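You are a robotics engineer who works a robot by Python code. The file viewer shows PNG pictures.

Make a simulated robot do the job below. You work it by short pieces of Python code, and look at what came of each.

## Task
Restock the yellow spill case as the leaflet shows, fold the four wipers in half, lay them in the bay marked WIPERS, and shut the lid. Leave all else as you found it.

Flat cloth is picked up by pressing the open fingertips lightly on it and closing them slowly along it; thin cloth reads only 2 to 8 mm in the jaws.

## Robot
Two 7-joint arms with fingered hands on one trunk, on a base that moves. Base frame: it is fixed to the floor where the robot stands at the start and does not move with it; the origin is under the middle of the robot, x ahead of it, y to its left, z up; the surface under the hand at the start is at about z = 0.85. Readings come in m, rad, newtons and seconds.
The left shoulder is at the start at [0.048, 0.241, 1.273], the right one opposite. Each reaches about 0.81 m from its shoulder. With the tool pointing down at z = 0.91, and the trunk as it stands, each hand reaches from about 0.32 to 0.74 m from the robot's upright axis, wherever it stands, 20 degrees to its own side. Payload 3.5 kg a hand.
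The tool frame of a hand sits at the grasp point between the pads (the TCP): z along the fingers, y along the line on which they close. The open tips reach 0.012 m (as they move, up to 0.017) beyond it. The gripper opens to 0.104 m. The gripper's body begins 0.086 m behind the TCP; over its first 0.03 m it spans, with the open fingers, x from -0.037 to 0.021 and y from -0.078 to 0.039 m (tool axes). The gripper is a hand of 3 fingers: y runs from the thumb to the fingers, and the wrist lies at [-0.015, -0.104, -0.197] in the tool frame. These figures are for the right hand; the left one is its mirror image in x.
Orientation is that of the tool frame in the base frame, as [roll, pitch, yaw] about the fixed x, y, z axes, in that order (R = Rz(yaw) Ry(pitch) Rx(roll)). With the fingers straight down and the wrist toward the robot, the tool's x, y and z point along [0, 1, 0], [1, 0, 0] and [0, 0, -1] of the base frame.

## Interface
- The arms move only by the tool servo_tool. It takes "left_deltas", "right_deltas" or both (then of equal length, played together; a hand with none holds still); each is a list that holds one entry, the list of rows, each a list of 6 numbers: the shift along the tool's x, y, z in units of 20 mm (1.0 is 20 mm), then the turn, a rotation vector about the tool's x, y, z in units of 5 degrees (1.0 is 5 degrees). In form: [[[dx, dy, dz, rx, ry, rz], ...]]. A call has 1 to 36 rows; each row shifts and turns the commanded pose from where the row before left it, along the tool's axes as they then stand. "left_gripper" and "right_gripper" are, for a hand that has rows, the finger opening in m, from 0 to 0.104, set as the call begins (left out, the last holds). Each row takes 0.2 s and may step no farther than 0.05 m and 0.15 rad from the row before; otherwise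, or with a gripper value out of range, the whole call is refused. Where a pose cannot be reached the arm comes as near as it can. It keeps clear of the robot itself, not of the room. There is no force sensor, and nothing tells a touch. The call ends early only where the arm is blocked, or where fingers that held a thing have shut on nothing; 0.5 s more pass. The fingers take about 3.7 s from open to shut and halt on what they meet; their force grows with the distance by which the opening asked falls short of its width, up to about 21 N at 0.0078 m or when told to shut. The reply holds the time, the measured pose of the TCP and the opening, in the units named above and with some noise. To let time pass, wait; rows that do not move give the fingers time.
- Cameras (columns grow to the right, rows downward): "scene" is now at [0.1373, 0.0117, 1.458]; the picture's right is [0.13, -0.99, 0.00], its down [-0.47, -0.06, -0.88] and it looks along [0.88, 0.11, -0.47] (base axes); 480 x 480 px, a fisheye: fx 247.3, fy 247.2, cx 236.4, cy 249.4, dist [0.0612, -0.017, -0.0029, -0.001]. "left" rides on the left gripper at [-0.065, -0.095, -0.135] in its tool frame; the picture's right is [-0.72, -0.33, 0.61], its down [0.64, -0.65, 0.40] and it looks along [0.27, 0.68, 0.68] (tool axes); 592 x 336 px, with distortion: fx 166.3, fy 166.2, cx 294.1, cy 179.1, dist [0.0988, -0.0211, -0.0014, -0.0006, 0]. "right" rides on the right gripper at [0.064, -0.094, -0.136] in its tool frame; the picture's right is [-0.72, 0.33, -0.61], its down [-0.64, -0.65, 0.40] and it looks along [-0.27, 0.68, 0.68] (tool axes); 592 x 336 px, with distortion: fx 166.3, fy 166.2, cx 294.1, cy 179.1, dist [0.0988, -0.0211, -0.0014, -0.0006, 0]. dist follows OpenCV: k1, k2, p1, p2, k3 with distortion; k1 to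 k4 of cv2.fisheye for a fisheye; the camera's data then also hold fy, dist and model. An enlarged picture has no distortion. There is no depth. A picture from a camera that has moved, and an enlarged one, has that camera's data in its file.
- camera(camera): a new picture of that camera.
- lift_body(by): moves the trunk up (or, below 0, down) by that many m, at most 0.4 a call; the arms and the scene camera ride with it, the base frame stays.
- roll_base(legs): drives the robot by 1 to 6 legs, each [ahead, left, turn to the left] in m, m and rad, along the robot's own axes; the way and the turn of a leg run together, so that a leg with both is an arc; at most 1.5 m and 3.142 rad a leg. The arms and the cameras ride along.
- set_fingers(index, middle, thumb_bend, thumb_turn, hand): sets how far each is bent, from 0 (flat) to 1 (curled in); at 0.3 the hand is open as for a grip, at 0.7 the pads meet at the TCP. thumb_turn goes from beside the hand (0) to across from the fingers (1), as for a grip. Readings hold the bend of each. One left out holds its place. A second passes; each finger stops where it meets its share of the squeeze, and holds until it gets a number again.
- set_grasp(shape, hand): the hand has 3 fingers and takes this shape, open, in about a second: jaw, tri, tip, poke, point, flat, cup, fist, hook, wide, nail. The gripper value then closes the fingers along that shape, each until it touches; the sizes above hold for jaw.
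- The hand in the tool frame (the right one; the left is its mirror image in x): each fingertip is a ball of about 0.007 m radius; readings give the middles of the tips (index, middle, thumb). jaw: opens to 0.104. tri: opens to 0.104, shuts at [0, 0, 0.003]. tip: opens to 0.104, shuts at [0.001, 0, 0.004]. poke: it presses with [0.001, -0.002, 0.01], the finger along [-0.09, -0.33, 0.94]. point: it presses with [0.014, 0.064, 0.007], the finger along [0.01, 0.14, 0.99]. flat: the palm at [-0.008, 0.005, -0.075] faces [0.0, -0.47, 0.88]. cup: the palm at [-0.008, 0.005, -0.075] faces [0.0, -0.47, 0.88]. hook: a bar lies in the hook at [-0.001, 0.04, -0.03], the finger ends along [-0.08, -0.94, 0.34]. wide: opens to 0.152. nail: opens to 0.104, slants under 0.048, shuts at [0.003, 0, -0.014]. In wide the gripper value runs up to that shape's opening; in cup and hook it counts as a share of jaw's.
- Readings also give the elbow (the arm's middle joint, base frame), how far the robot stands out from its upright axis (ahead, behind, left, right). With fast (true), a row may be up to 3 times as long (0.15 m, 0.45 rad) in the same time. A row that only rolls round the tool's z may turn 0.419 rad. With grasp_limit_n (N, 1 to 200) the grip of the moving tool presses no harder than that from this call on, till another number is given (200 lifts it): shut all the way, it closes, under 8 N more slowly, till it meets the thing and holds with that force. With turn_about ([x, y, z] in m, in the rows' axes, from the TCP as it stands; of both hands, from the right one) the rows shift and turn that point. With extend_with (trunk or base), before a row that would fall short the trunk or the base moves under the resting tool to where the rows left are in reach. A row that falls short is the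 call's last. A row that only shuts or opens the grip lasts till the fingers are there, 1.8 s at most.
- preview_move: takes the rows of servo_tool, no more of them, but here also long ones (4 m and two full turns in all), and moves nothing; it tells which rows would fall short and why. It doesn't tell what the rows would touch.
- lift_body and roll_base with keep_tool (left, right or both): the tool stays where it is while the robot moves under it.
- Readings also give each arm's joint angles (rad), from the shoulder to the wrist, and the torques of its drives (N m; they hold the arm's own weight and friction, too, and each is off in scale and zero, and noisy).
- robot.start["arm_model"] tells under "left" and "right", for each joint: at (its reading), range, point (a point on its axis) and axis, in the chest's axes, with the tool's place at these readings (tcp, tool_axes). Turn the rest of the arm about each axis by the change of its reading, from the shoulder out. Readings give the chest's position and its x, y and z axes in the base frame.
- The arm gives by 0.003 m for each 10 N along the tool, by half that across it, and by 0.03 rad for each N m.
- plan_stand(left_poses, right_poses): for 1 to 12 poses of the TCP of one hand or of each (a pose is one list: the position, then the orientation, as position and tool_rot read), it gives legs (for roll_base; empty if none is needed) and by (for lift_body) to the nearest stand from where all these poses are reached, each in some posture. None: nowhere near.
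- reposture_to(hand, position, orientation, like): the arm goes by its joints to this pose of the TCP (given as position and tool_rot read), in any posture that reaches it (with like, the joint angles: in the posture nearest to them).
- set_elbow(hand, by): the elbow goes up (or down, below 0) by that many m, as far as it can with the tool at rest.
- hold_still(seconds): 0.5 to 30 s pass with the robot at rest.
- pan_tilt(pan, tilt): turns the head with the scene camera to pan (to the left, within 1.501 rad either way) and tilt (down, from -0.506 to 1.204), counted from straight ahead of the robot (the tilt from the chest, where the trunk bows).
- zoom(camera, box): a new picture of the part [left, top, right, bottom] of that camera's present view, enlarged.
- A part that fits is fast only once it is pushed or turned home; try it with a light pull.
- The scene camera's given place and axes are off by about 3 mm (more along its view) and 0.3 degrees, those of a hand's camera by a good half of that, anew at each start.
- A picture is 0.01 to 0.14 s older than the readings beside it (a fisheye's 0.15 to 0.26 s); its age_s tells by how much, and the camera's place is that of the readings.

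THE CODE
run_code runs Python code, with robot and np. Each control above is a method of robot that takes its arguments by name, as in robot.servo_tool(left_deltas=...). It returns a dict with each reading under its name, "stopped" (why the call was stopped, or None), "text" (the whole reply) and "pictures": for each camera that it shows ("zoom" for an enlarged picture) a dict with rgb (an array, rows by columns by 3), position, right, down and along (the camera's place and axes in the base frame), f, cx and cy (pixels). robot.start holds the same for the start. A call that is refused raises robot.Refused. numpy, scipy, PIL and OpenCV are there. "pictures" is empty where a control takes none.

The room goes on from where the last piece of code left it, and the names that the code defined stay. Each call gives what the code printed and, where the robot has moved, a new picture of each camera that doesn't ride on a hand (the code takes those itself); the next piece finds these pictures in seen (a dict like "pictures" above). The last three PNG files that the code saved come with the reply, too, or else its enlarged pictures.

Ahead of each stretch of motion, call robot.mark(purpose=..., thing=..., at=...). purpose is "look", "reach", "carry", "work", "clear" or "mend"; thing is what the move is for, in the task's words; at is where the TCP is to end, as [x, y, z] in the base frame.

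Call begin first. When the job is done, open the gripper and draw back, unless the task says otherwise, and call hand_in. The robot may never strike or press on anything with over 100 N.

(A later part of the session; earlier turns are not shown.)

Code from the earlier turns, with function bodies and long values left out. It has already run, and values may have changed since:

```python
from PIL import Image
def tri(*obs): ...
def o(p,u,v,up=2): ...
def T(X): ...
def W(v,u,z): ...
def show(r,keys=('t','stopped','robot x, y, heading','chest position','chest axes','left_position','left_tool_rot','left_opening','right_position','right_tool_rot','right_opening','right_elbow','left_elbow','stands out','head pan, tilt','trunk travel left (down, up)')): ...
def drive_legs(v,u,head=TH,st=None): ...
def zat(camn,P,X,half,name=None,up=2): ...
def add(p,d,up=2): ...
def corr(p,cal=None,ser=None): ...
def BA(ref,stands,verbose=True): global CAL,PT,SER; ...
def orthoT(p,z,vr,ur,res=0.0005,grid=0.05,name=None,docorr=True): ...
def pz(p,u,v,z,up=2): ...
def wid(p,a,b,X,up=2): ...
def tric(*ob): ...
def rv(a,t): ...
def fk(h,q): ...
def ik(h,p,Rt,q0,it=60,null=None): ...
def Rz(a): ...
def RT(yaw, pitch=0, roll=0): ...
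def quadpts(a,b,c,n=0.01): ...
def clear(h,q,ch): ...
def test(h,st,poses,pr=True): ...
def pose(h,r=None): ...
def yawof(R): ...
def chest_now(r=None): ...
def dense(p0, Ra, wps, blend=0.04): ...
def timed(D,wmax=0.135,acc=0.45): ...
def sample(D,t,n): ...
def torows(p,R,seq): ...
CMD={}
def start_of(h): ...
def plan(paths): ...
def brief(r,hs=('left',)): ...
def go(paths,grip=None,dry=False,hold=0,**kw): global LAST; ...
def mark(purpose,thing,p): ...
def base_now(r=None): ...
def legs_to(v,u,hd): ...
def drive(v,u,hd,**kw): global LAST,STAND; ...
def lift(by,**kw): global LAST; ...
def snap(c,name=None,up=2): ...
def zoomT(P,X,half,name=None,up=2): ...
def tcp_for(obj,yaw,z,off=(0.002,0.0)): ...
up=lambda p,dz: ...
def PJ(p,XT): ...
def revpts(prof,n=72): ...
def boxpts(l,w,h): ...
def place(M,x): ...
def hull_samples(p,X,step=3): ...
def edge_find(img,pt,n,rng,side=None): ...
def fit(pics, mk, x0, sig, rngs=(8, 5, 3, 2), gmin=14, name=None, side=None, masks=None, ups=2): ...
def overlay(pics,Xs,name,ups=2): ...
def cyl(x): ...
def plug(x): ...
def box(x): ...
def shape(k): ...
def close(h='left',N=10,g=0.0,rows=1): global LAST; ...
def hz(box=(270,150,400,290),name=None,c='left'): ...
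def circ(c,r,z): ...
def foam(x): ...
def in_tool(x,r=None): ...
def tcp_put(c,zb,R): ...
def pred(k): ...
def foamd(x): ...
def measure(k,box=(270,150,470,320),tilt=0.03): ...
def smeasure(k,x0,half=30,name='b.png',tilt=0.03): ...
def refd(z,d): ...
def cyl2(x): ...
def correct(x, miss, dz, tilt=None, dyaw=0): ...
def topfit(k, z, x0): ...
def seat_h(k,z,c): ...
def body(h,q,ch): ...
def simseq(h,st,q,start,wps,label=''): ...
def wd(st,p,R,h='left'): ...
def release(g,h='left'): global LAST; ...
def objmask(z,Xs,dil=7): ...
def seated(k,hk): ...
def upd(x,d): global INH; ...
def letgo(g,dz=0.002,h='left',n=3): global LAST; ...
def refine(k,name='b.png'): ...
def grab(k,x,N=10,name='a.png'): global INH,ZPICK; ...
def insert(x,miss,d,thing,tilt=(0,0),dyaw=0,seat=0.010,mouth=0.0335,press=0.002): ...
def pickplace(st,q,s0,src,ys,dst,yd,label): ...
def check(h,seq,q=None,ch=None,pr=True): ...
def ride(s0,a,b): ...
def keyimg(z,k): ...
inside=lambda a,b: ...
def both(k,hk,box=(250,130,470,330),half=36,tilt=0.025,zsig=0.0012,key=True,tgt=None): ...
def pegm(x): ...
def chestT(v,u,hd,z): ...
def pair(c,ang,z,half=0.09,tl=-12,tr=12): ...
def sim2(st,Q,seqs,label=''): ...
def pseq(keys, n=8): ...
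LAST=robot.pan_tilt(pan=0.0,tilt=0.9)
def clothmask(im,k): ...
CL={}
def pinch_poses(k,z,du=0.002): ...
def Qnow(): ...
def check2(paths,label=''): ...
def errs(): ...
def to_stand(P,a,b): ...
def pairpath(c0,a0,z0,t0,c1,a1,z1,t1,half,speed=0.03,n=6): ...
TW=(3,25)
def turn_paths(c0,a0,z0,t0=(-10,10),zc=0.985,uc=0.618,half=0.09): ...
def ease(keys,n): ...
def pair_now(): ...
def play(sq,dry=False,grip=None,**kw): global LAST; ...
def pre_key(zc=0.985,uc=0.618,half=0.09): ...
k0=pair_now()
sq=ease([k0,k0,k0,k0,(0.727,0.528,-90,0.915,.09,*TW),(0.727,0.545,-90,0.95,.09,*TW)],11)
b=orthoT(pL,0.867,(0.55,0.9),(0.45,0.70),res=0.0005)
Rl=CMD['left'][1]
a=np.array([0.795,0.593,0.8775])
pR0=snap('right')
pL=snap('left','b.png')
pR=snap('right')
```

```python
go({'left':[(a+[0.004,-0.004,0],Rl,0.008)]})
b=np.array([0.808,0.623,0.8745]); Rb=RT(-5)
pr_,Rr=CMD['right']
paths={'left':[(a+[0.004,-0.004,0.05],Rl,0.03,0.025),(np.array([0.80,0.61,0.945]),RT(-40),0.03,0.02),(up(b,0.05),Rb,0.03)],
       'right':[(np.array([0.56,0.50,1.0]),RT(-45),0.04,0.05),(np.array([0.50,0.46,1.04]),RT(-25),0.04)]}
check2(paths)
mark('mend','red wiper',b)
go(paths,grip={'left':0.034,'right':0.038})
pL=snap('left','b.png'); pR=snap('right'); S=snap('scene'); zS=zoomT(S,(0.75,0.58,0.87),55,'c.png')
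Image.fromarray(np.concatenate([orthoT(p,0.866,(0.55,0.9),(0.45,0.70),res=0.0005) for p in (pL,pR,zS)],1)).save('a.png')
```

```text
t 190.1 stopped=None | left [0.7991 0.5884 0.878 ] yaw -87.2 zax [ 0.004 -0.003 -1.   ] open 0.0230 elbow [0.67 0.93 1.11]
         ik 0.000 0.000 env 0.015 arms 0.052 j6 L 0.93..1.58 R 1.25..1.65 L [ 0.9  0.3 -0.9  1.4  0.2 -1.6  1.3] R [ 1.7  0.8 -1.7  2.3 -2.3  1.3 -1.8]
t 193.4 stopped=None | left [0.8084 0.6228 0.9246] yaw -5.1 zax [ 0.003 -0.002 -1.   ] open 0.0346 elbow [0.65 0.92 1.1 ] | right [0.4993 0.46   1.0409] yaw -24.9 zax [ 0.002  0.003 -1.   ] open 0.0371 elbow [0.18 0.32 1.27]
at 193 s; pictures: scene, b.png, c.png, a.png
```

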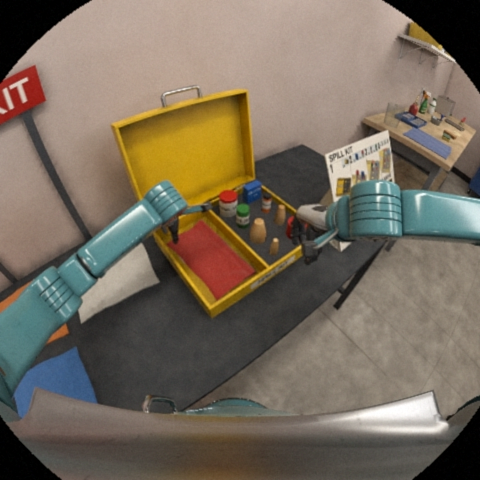

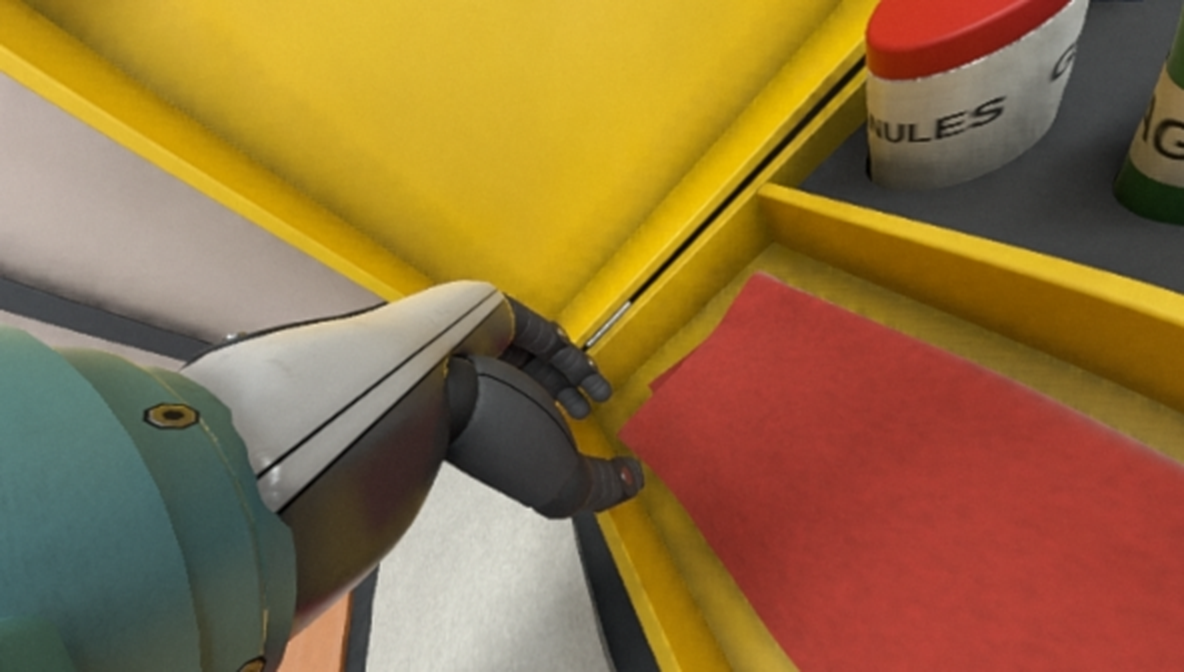

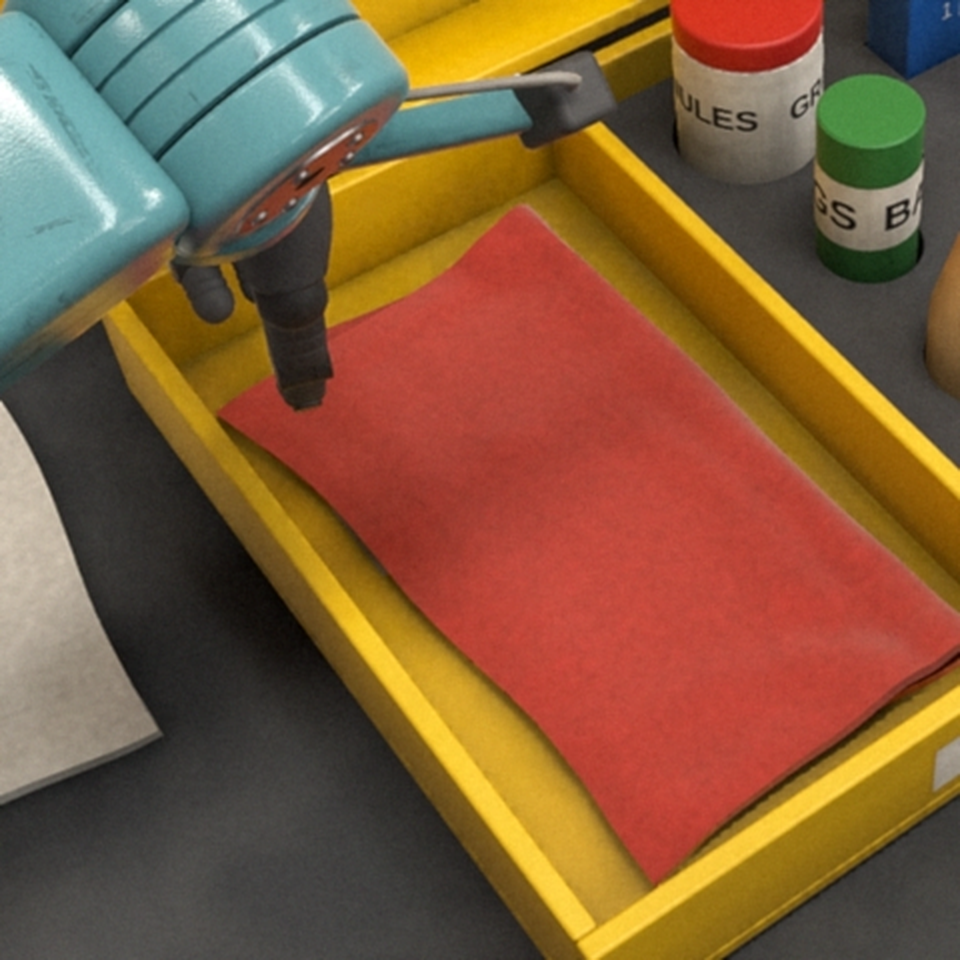

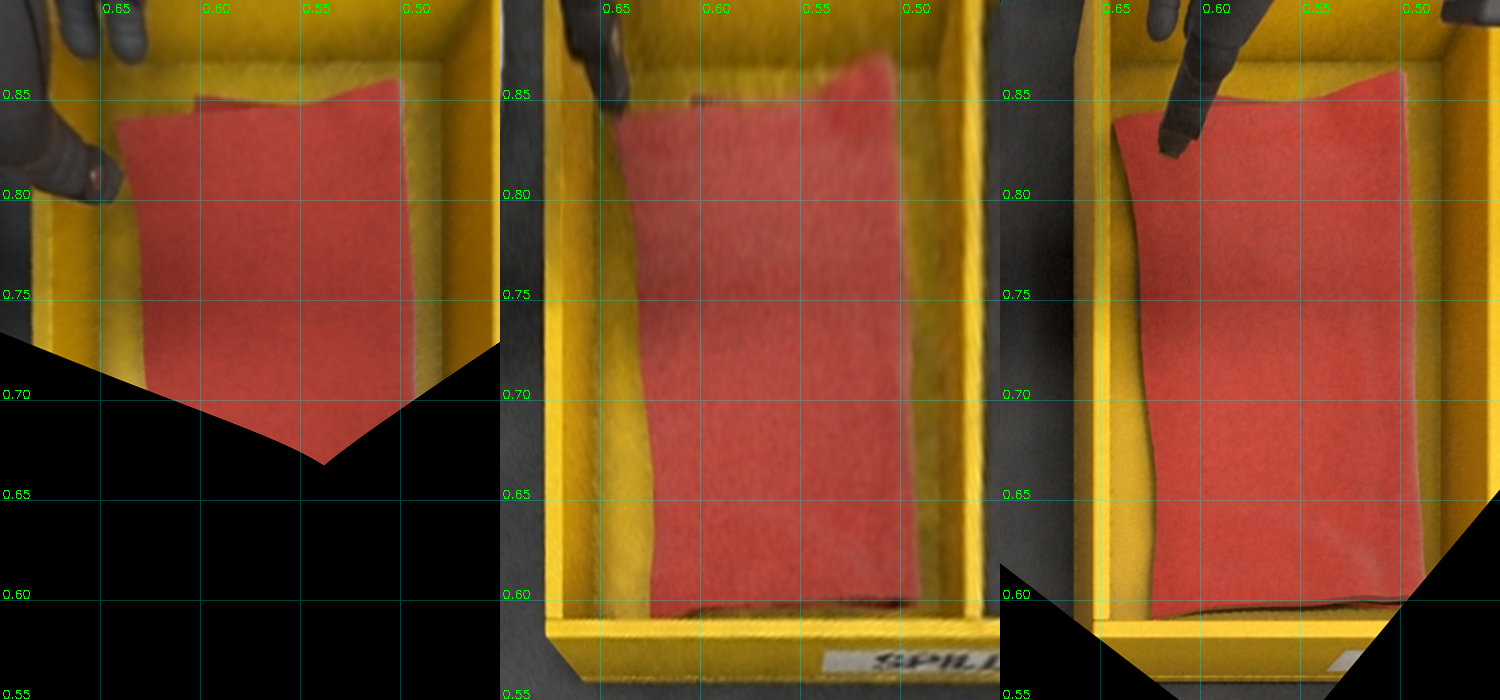

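```python
b=np.array([0.808,0.621,0.8732])
go({'left':[(up(b,0.01),Rb,0.02,0.004),(b,Rb,0.006)]}); errs()
go({'left':[(up(b,-0.0005),Rb,0.006)]},grip={'left':0.0},hold=8,grasp_limit_n=7); errs(); print(LAST['left_fingertips'])
zl_=hz((250,130,450,310),'a.png'); zS=zoomT(S,(0.79,0.59,0.87),35,'b.png')
```

```text
t 194.6 stopped=None | left [0.8084 0.6209 0.8745] yaw -5.2 zax [ 0.003 -0.003 -1.   ] open 0.0346 elbow [0.64 0.92 1.08]
left err [ 0.0004 -0.0001  0.0013]
right err [-0.0008  0.0002  0.0007]
t 198.2 stopped=None | left [0.8086 0.6208 0.8753] yaw -5.2 zax [ 0.003 -0.003 -1.   ] open 0.0000 elbow [0.64 0.92 1.08]
left err [ 0.0006 -0.0002  0.0026]
right err [-0.001   0.0002  0.0007]
[[-0.0064, 0.0051, 0.0048], [0.0114, 0.006, 0.0046], [0.0005, -0.0115, 0.0046]]
at 198 s; pictures: scene, a.png, b.png
```

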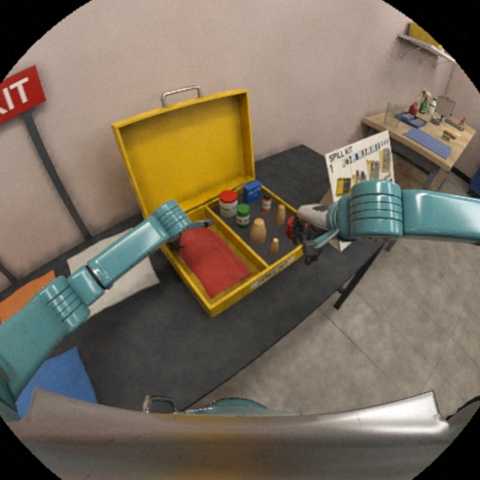

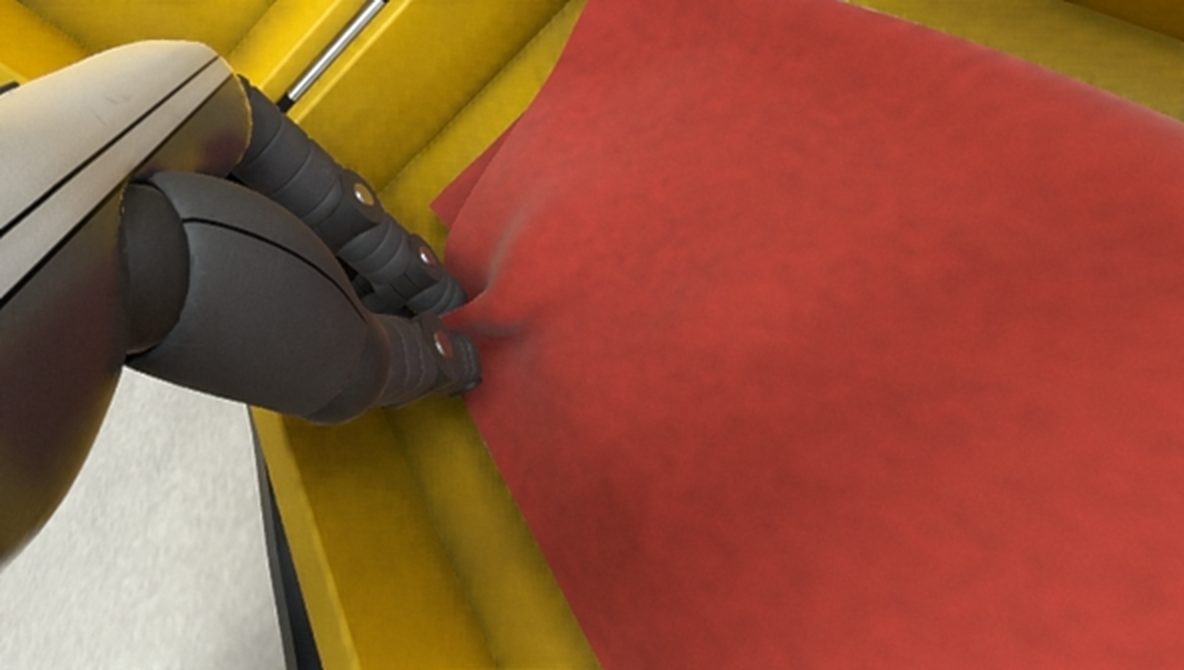

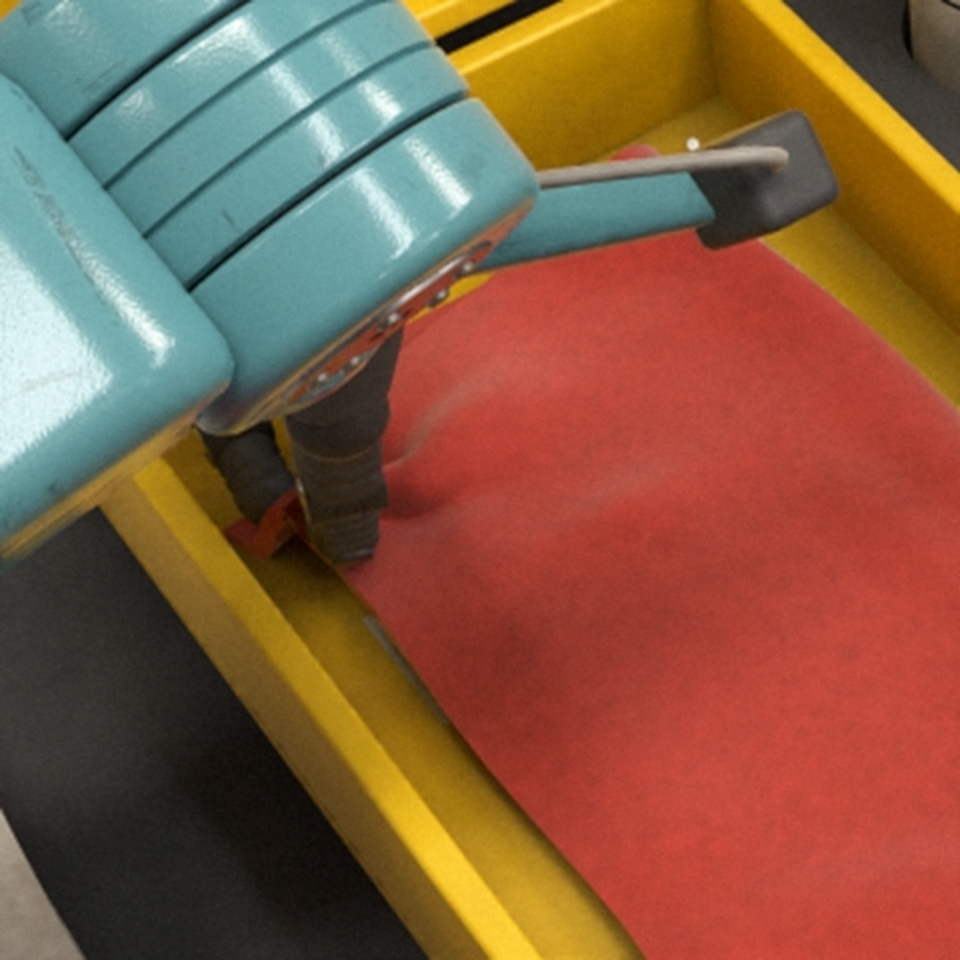

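```python
go({'left':[(np.array([0.809,0.612,0.905]),Rb,0.012,0.015),(np.array([0.815,0.565,0.925]),Rb,0.015)]},grip={'left':0.0},grasp_limit_n=12)
pL=snap('left','a.png'); zS=zoomT(S,(0.75,0.56,0.88),55,'b.png'); pR=snap('right'); zoomT(pR,(0.73,0.56,0.88),60,'c.png');
```

```text
t 200.2 stopped=None | left [0.8149 0.5648 0.9251] yaw -5.2 zax [ 0.001 -0.002 -1.   ] open 0.0000 elbow [0.64 0.86 1.11]
at 200 s; pictures: scene, a.png, b.png, c.png
```

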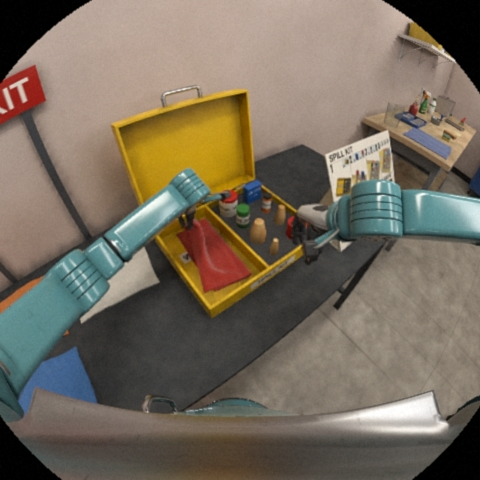

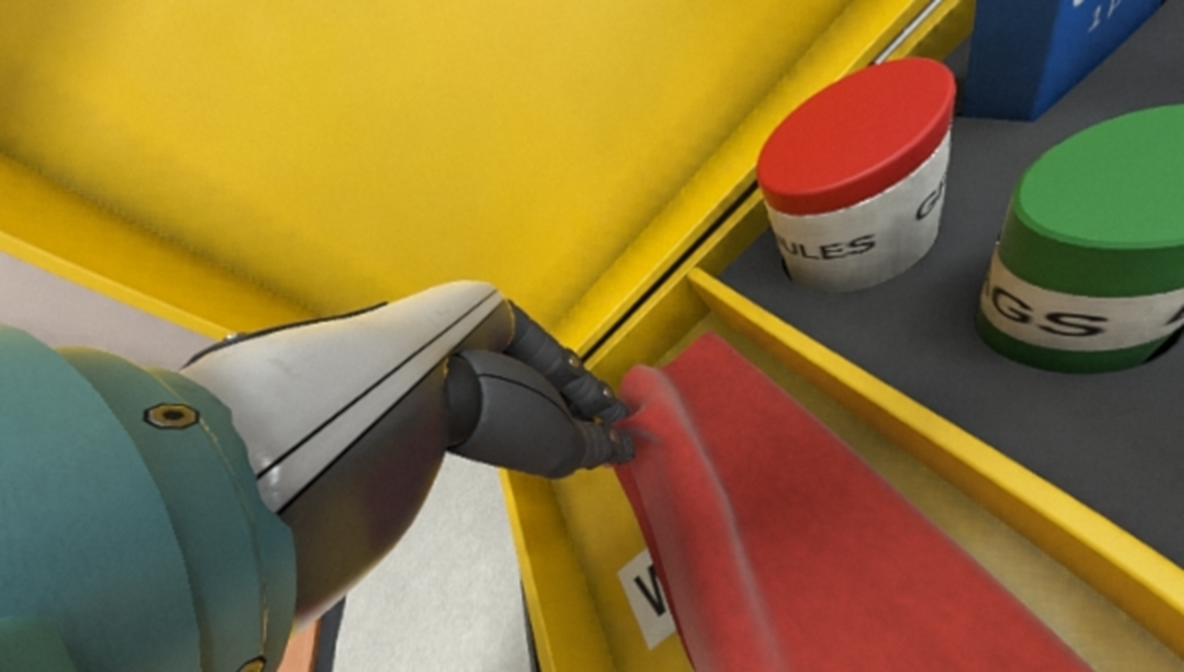

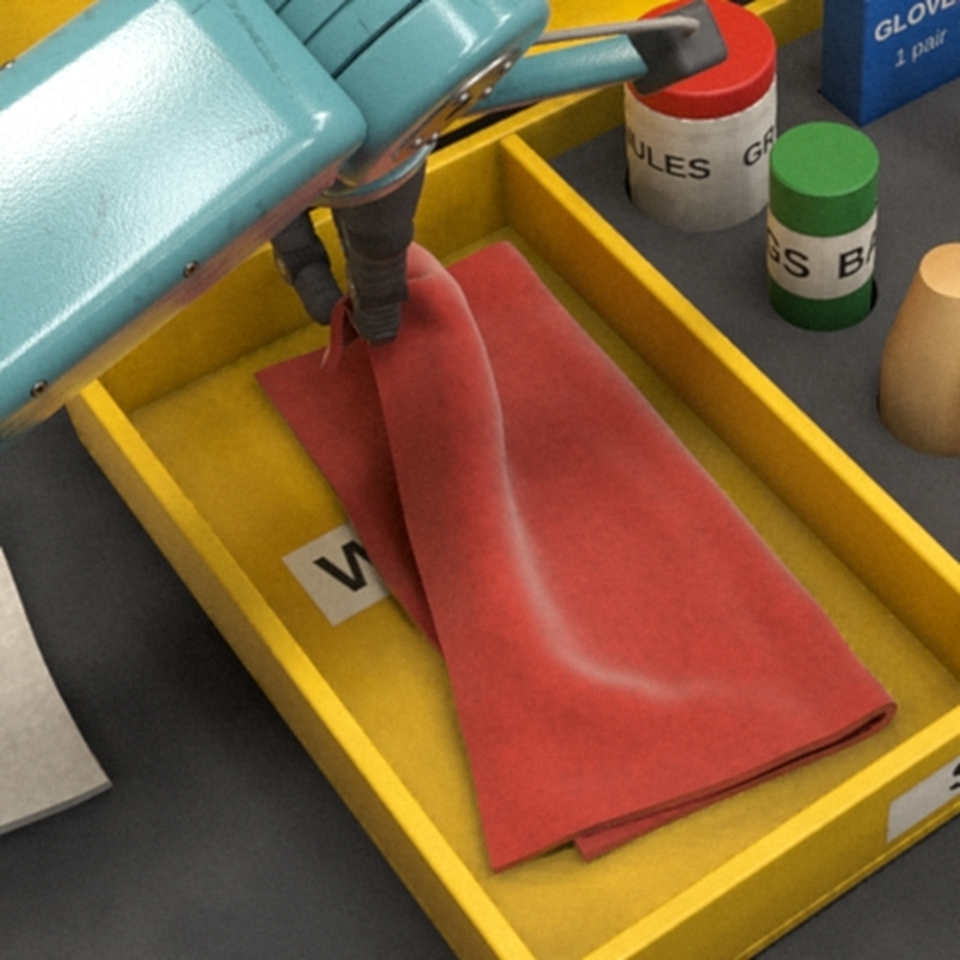

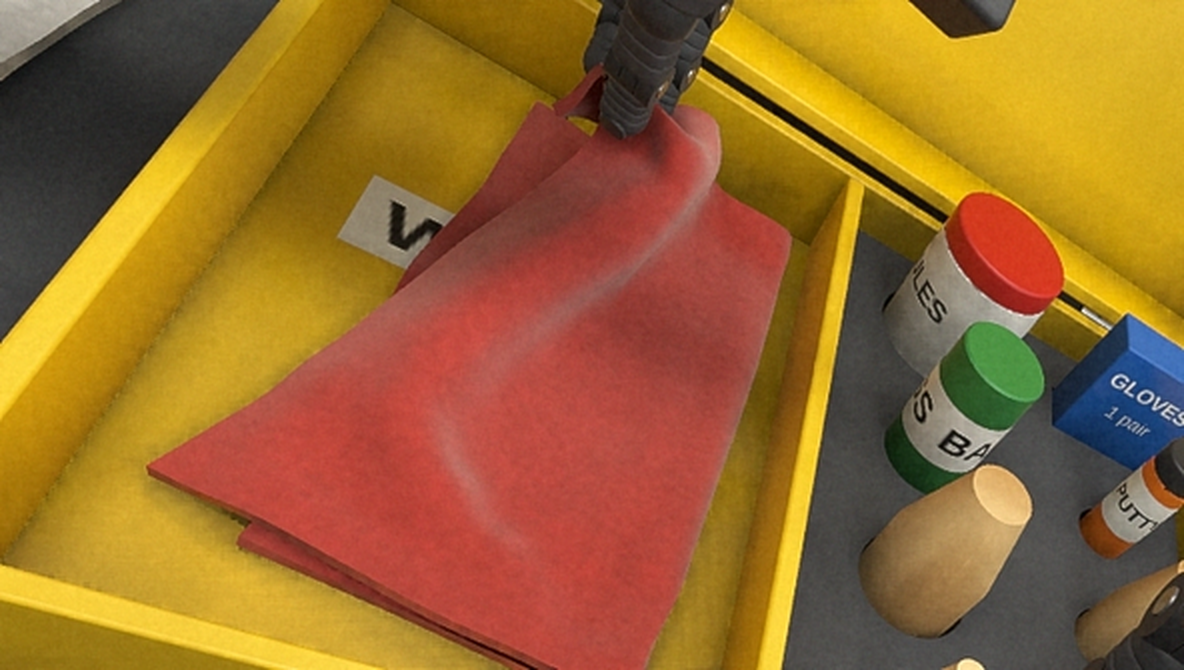

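```python
for n,(u,v,z) in dict(bot_far=(255,375,.864),bot_near=(590,858,.864),top_near=(495,867,.866),cr_far=(506,241,.875),cr_near=(895,705,.872),bot_mid=(370,555,.864)).items(): print(n,pz(zS,u,v,z))
Image.fromarray(orthoT(zS,0.865,(0.55,0.9),(0.45,0.70),res=0.0005)).save('a.png')
```

```text
bot_far [0.8601 0.597  0.864 ]
bot_near [0.617  0.6125 0.864 ]
top_near [0.6311 0.6379 0.866 ]
cr_far [0.8535 0.4894 0.875 ]
cr_near [0.5993 0.5051 0.872 ]
bot_mid [0.761  0.6062 0.864 ]
at 200 s; pictures: a.png
```

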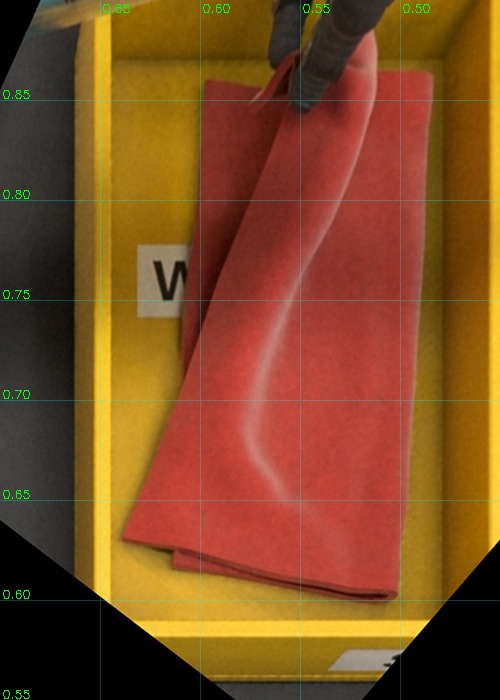

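```python
go({'left':[(np.array([0.815,0.570,0.895]),Rb,0.012,0.008),(np.array([0.815,0.577,0.8785]),Rb,0.008)]}); errs()
zS=zoomT(S,(0.75,0.56,0.88),55,'a.png')
go({'left':[(np.array([0.806,0.598,0.8785]),Rb,0.008)]}); errs()
zS=zoomT(S,(0.75,0.56,0.88),55,'b.png'); pL=snap('left','c.png')
```

```text
t 201.9 stopped=None | left [0.8151 0.5764 0.8798] yaw -5.2 zax [ 0.003 -0.003 -1.   ] open 0.0000 elbow [0.63 0.87 1.1 ]
left err [ 0.0001 -0.0006  0.0013]
right err [-0.0009  0.0001  0.0007]
t 203.2 stopped=None | left [0.806  0.5982 0.8794] yaw -5.2 zax [ 0.003 -0.003 -1.   ] open 0.0000 elbow [0.63 0.89 1.09]
left err [0.     0.0002 0.0009]
right err [-0.0008  0.0002  0.0006]
at 203 s; pictures: scene, a.png, b.png, c.png
```

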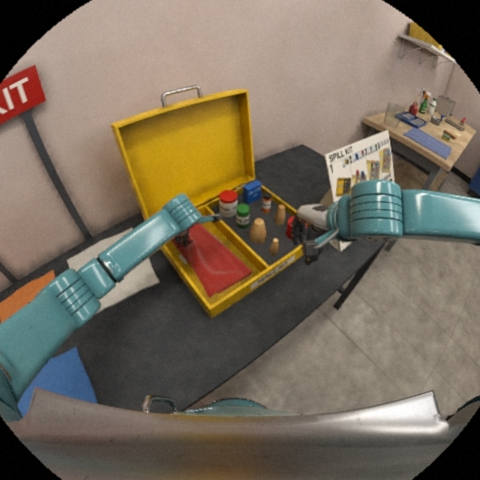

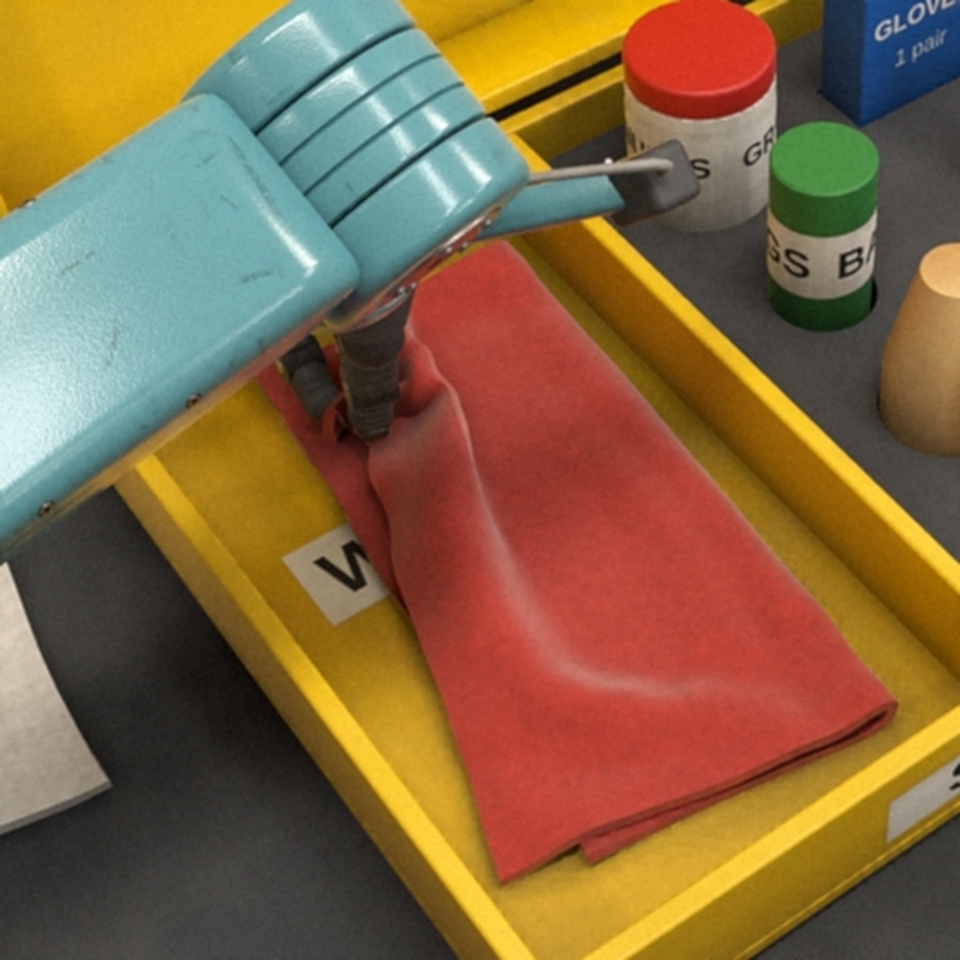

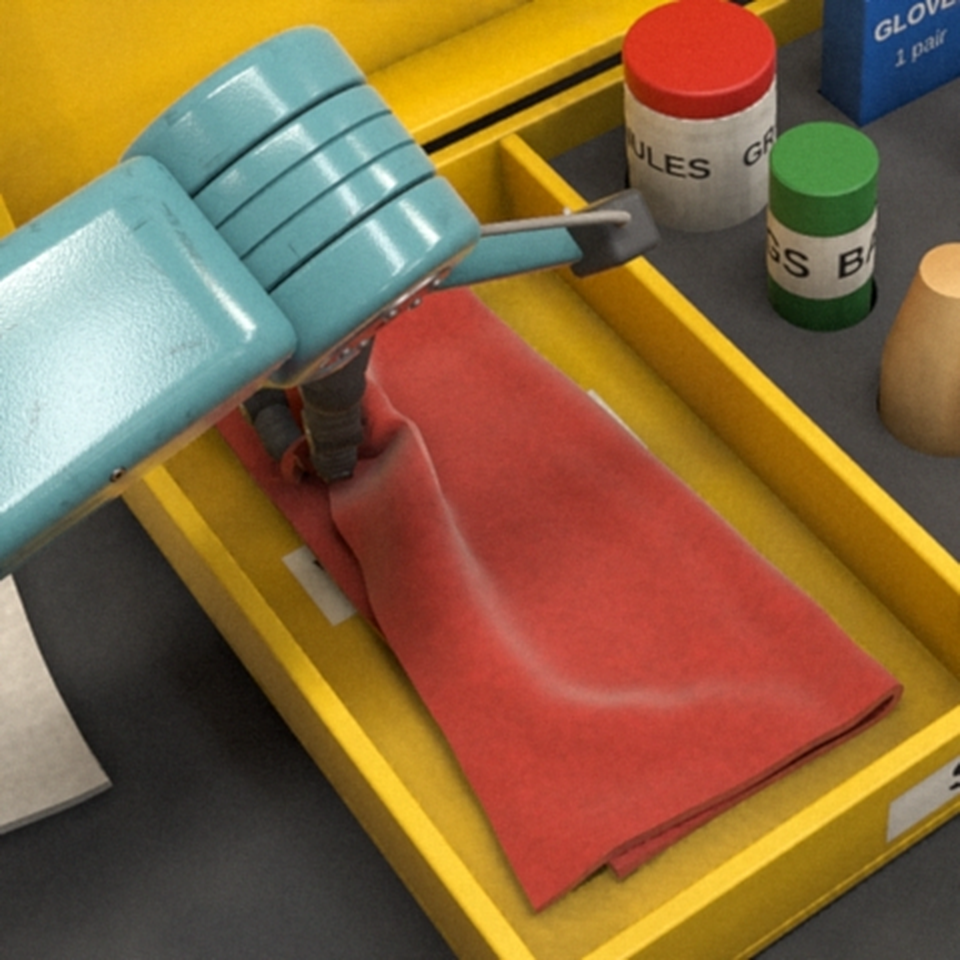

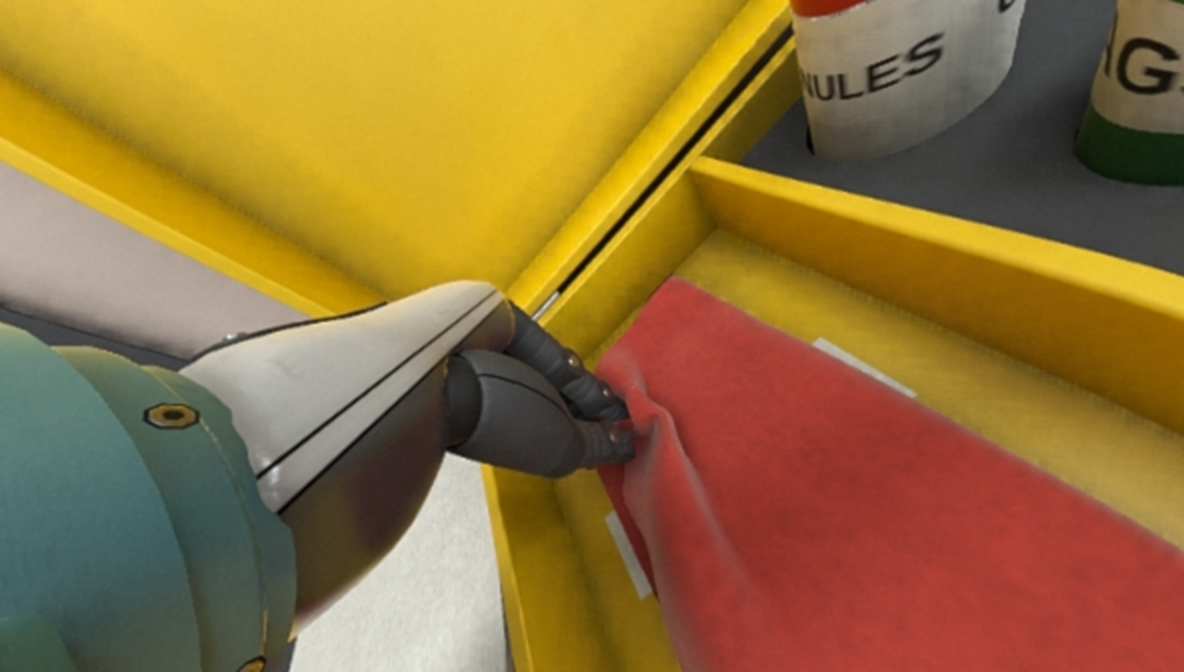

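```python
go({'left':[(np.array([0.808,0.606,0.897]),Rb,0.012,0.008),(np.array([0.812,0.620,0.893]),Rb,0.01)]})
mark('clear','red wiper',(0.78,0.63,0.99))
letgo(0.03,0.0,n=4)
go({'left':[(np.array([0.808,0.620,0.93]),Rb,0.02,0.02),(np.array([0.76,0.70,1.02]),RT(-25),0.04)]})
zS=zoomT(S,(0.73,0.56,0.88),55,'b.png'); pL=snap('left'); pR=snap('right')
Image.fromarray(np.concatenate([orthoT(p,0.866,(0.55,0.9),(0.45,0.70),res=0.0005) for p in (pL,pR,zS)],1)).save('a.png')
```

```text
t 204.6 stopped=None | left [0.8127 0.6201 0.893 ] yaw -5.2 zax [ 0.003 -0.003 -1.   ] open 0.0000 elbow [0.64 0.92 1.09]
t 206.2 stopped=None | left [0.8127 0.6197 0.893 ] yaw -5.2 zax [ 0.001 -0.003 -1.   ] open 0.0313 elbow [0.64 0.92 1.09]
t 208.1 stopped=None | left [0.7601 0.7001 1.0204] yaw -25.0 zax [ 0.003 -0.006 -1.   ] open 0.0313 elbow [0.68 1.02 1.12]
at 208 s; pictures: scene, b.png, a.png
```

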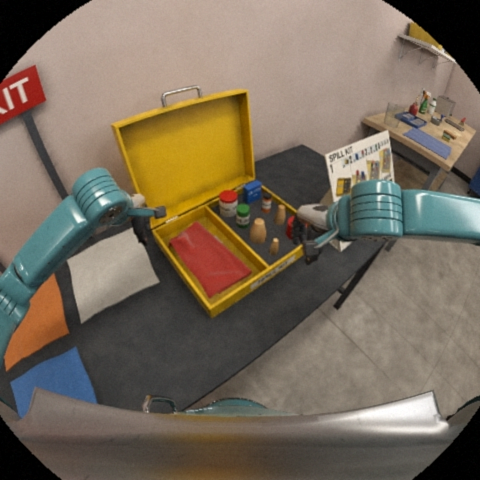

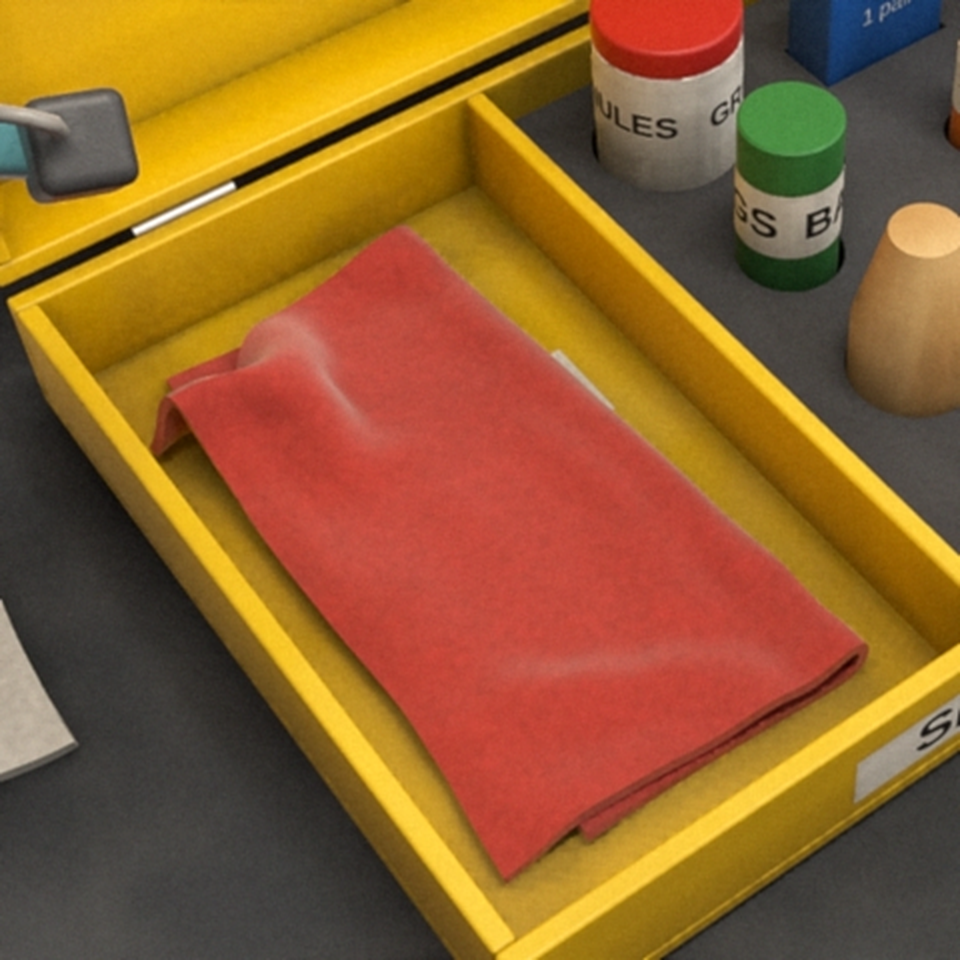

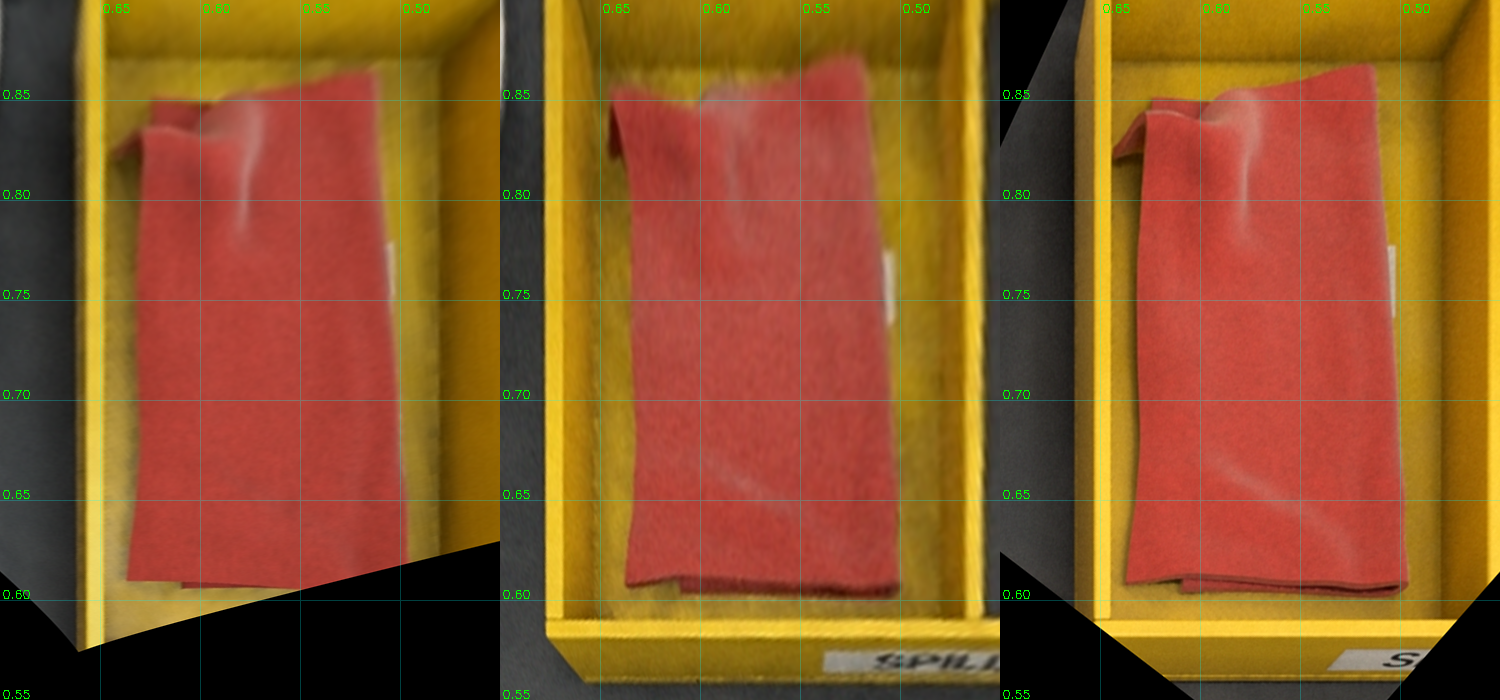

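```python
print(CL)
print(base_now(), chest_now())
```

```text
{'orange': {'c': (np.float64(0.8840426193332573), np.float64(1.1202273987057452)), 'left': (np.float64(0.91275), np.float64(1.2102273987057452)), 'right': (np.float64(0.87), np.float64(1.030227398705745))}, 'white': {'c': (np.float64(0.8740467000636133), np.float64(0.8304089794052162)), 'left': (np.float64(0.87875), np.float64(0.9204089794052162)), 'right': (np.float64(0.8654999999999999), np.float64(0.7404089794052162))}, 'blue': {'c': (np.float64(0.5782210033546691), np.float64(1.129841811521304)), 'left': (np.float64(0.582), np.float64(1.219841811521304)), 'right': (np.float64(0.5722499999999999), np.float64(1.039841811521304))}, 'red': {'c': (np.float64(0.5782684064019513), np.float64(0.8308696643806326)), 'left': (np.float64(0.576), np.float64(0.9208696643806326)), 'right': (np.float64(0.577), np.float64(0.7408696643806326))}}
(array([0.2384, 0.8359]), np.float64(-37.59970366957988)) (array([0.2604, 0.819 , 1.2789]), array([[ 0.7899,  0.6101,  0.0606],
       [-0.6084,  0.7923, -0.0467],
       [-0.0765,  0.    ,  0.9971]]))
at 208 s; pictures: none, as the robot has not moved
```

```python
P=snap('scene','a.png')
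im=orthoT(P,0.853,(0.4,1.08),(0.4,1.34),0.001,name='b.png')
print(LAST['text'])
```

```text
t: 208.1
left_position: [0.9837, 0.3167, 1.0204]
left_tool_rot: [3.136, 0.004, 0.702]
left_opening: 0.0313
left_shape: jaw
left_bend: [0.59, 0.58, 0.58, 1.0]
left_fingertips: [[-0.0064, 0.0217, 0.0039], [0.0112, 0.0225, 0.004], [0.0001, -0.023, 0.003]]
left_joint angles: [0.873, 0.691, -0.822, 2.056, 0.494, -1.714, 1.093]
left_joint torques: [11.4, 2.18, 4.19, 2.84, -0.29, 0.34, -0.05]
left_elbow: [1.046, 0.642, 1.119]
right_position: [0.6462, 0.2081, 1.0406]
right_tool_rot: [-3.14, -0.003, 0.703]
right_opening: 0.0371
right_shape: jaw
right_bend: [0.55, 0.56, 0.55, 1.0]
right_fingertips: [[0.0057, 0.0258, 0.0039], [-0.0113, 0.0268, 0.0033], [-0.0001, -0.0269, 0.0032]]
right_joint angles: [1.637, 0.841, -1.712, 2.262, -2.299, 1.262, -1.799]
right_joint torques: [7.34, -1.5, 5.26, 0.44, -0.36, 0.07, 0.19]
right_elbow: [0.296, 0.213, 1.2711]
left joints allow a turn about the tool's z of: [3.84, -1.92]
trunk travel left (down, up): [-0.373, 0.381]
robot x, y, heading: [0.5686, 0.6587, -1.084]
stands out: [0.55, 0.24, 0.49, 0.51]
chest position: [0.5799, 0.6343, 1.2789]
chest axes: [[0.4619, -0.8836, -0.0765], [0.8862, 0.4633, 0.0], [0.0354, -0.0678, 0.9971]]
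head pan, tilt: [0.002, 0.901]
at 208 s; pictures: a.png, b.png
```

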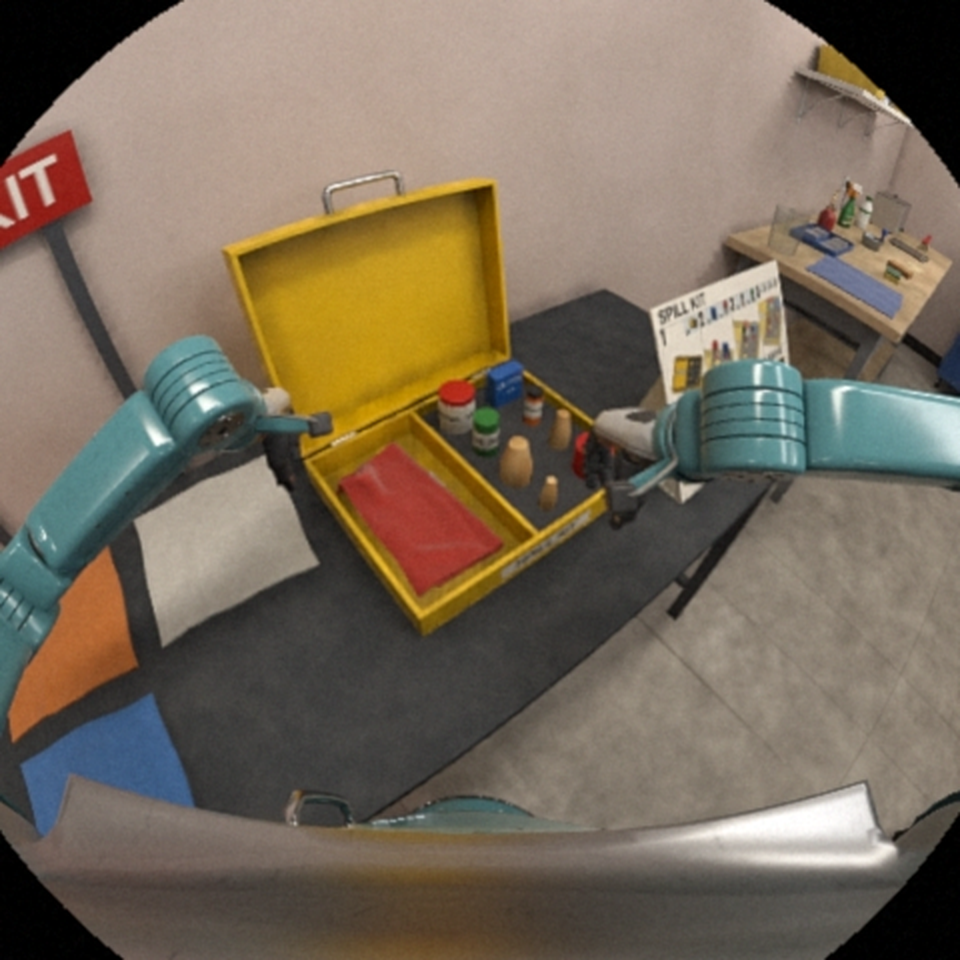

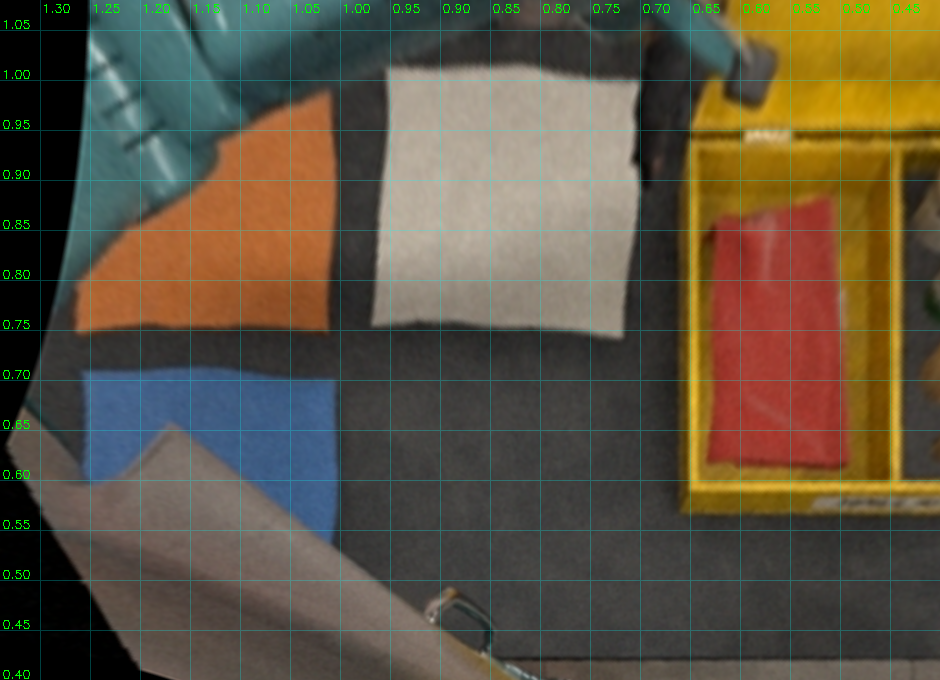

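```python
z=zoomT(P,(0.73,0.57,0.868),60,'a.png')
pl=snap('left','b.png')
PP,ang=pinch_poses('white',0.8635); print(PP,ang)
```

```text
{'left': (array([0.8788, 0.9224, 0.8635]), array([[ 0.2455,  0.9694,  0.    ],
       [ 0.9694, -0.2455,  0.    ],
       [ 0.    ,  0.    , -1.    ]])), 'right': (array([0.8655, 0.7424, 0.8635]), array([[-0.1009,  0.9949,  0.    ],
       [ 0.9949,  0.1009,  0.    ],
       [ 0.    ,  0.    , -1.    ]]))} -4.210012829388616
at 208 s; pictures: a.png, b.png
```

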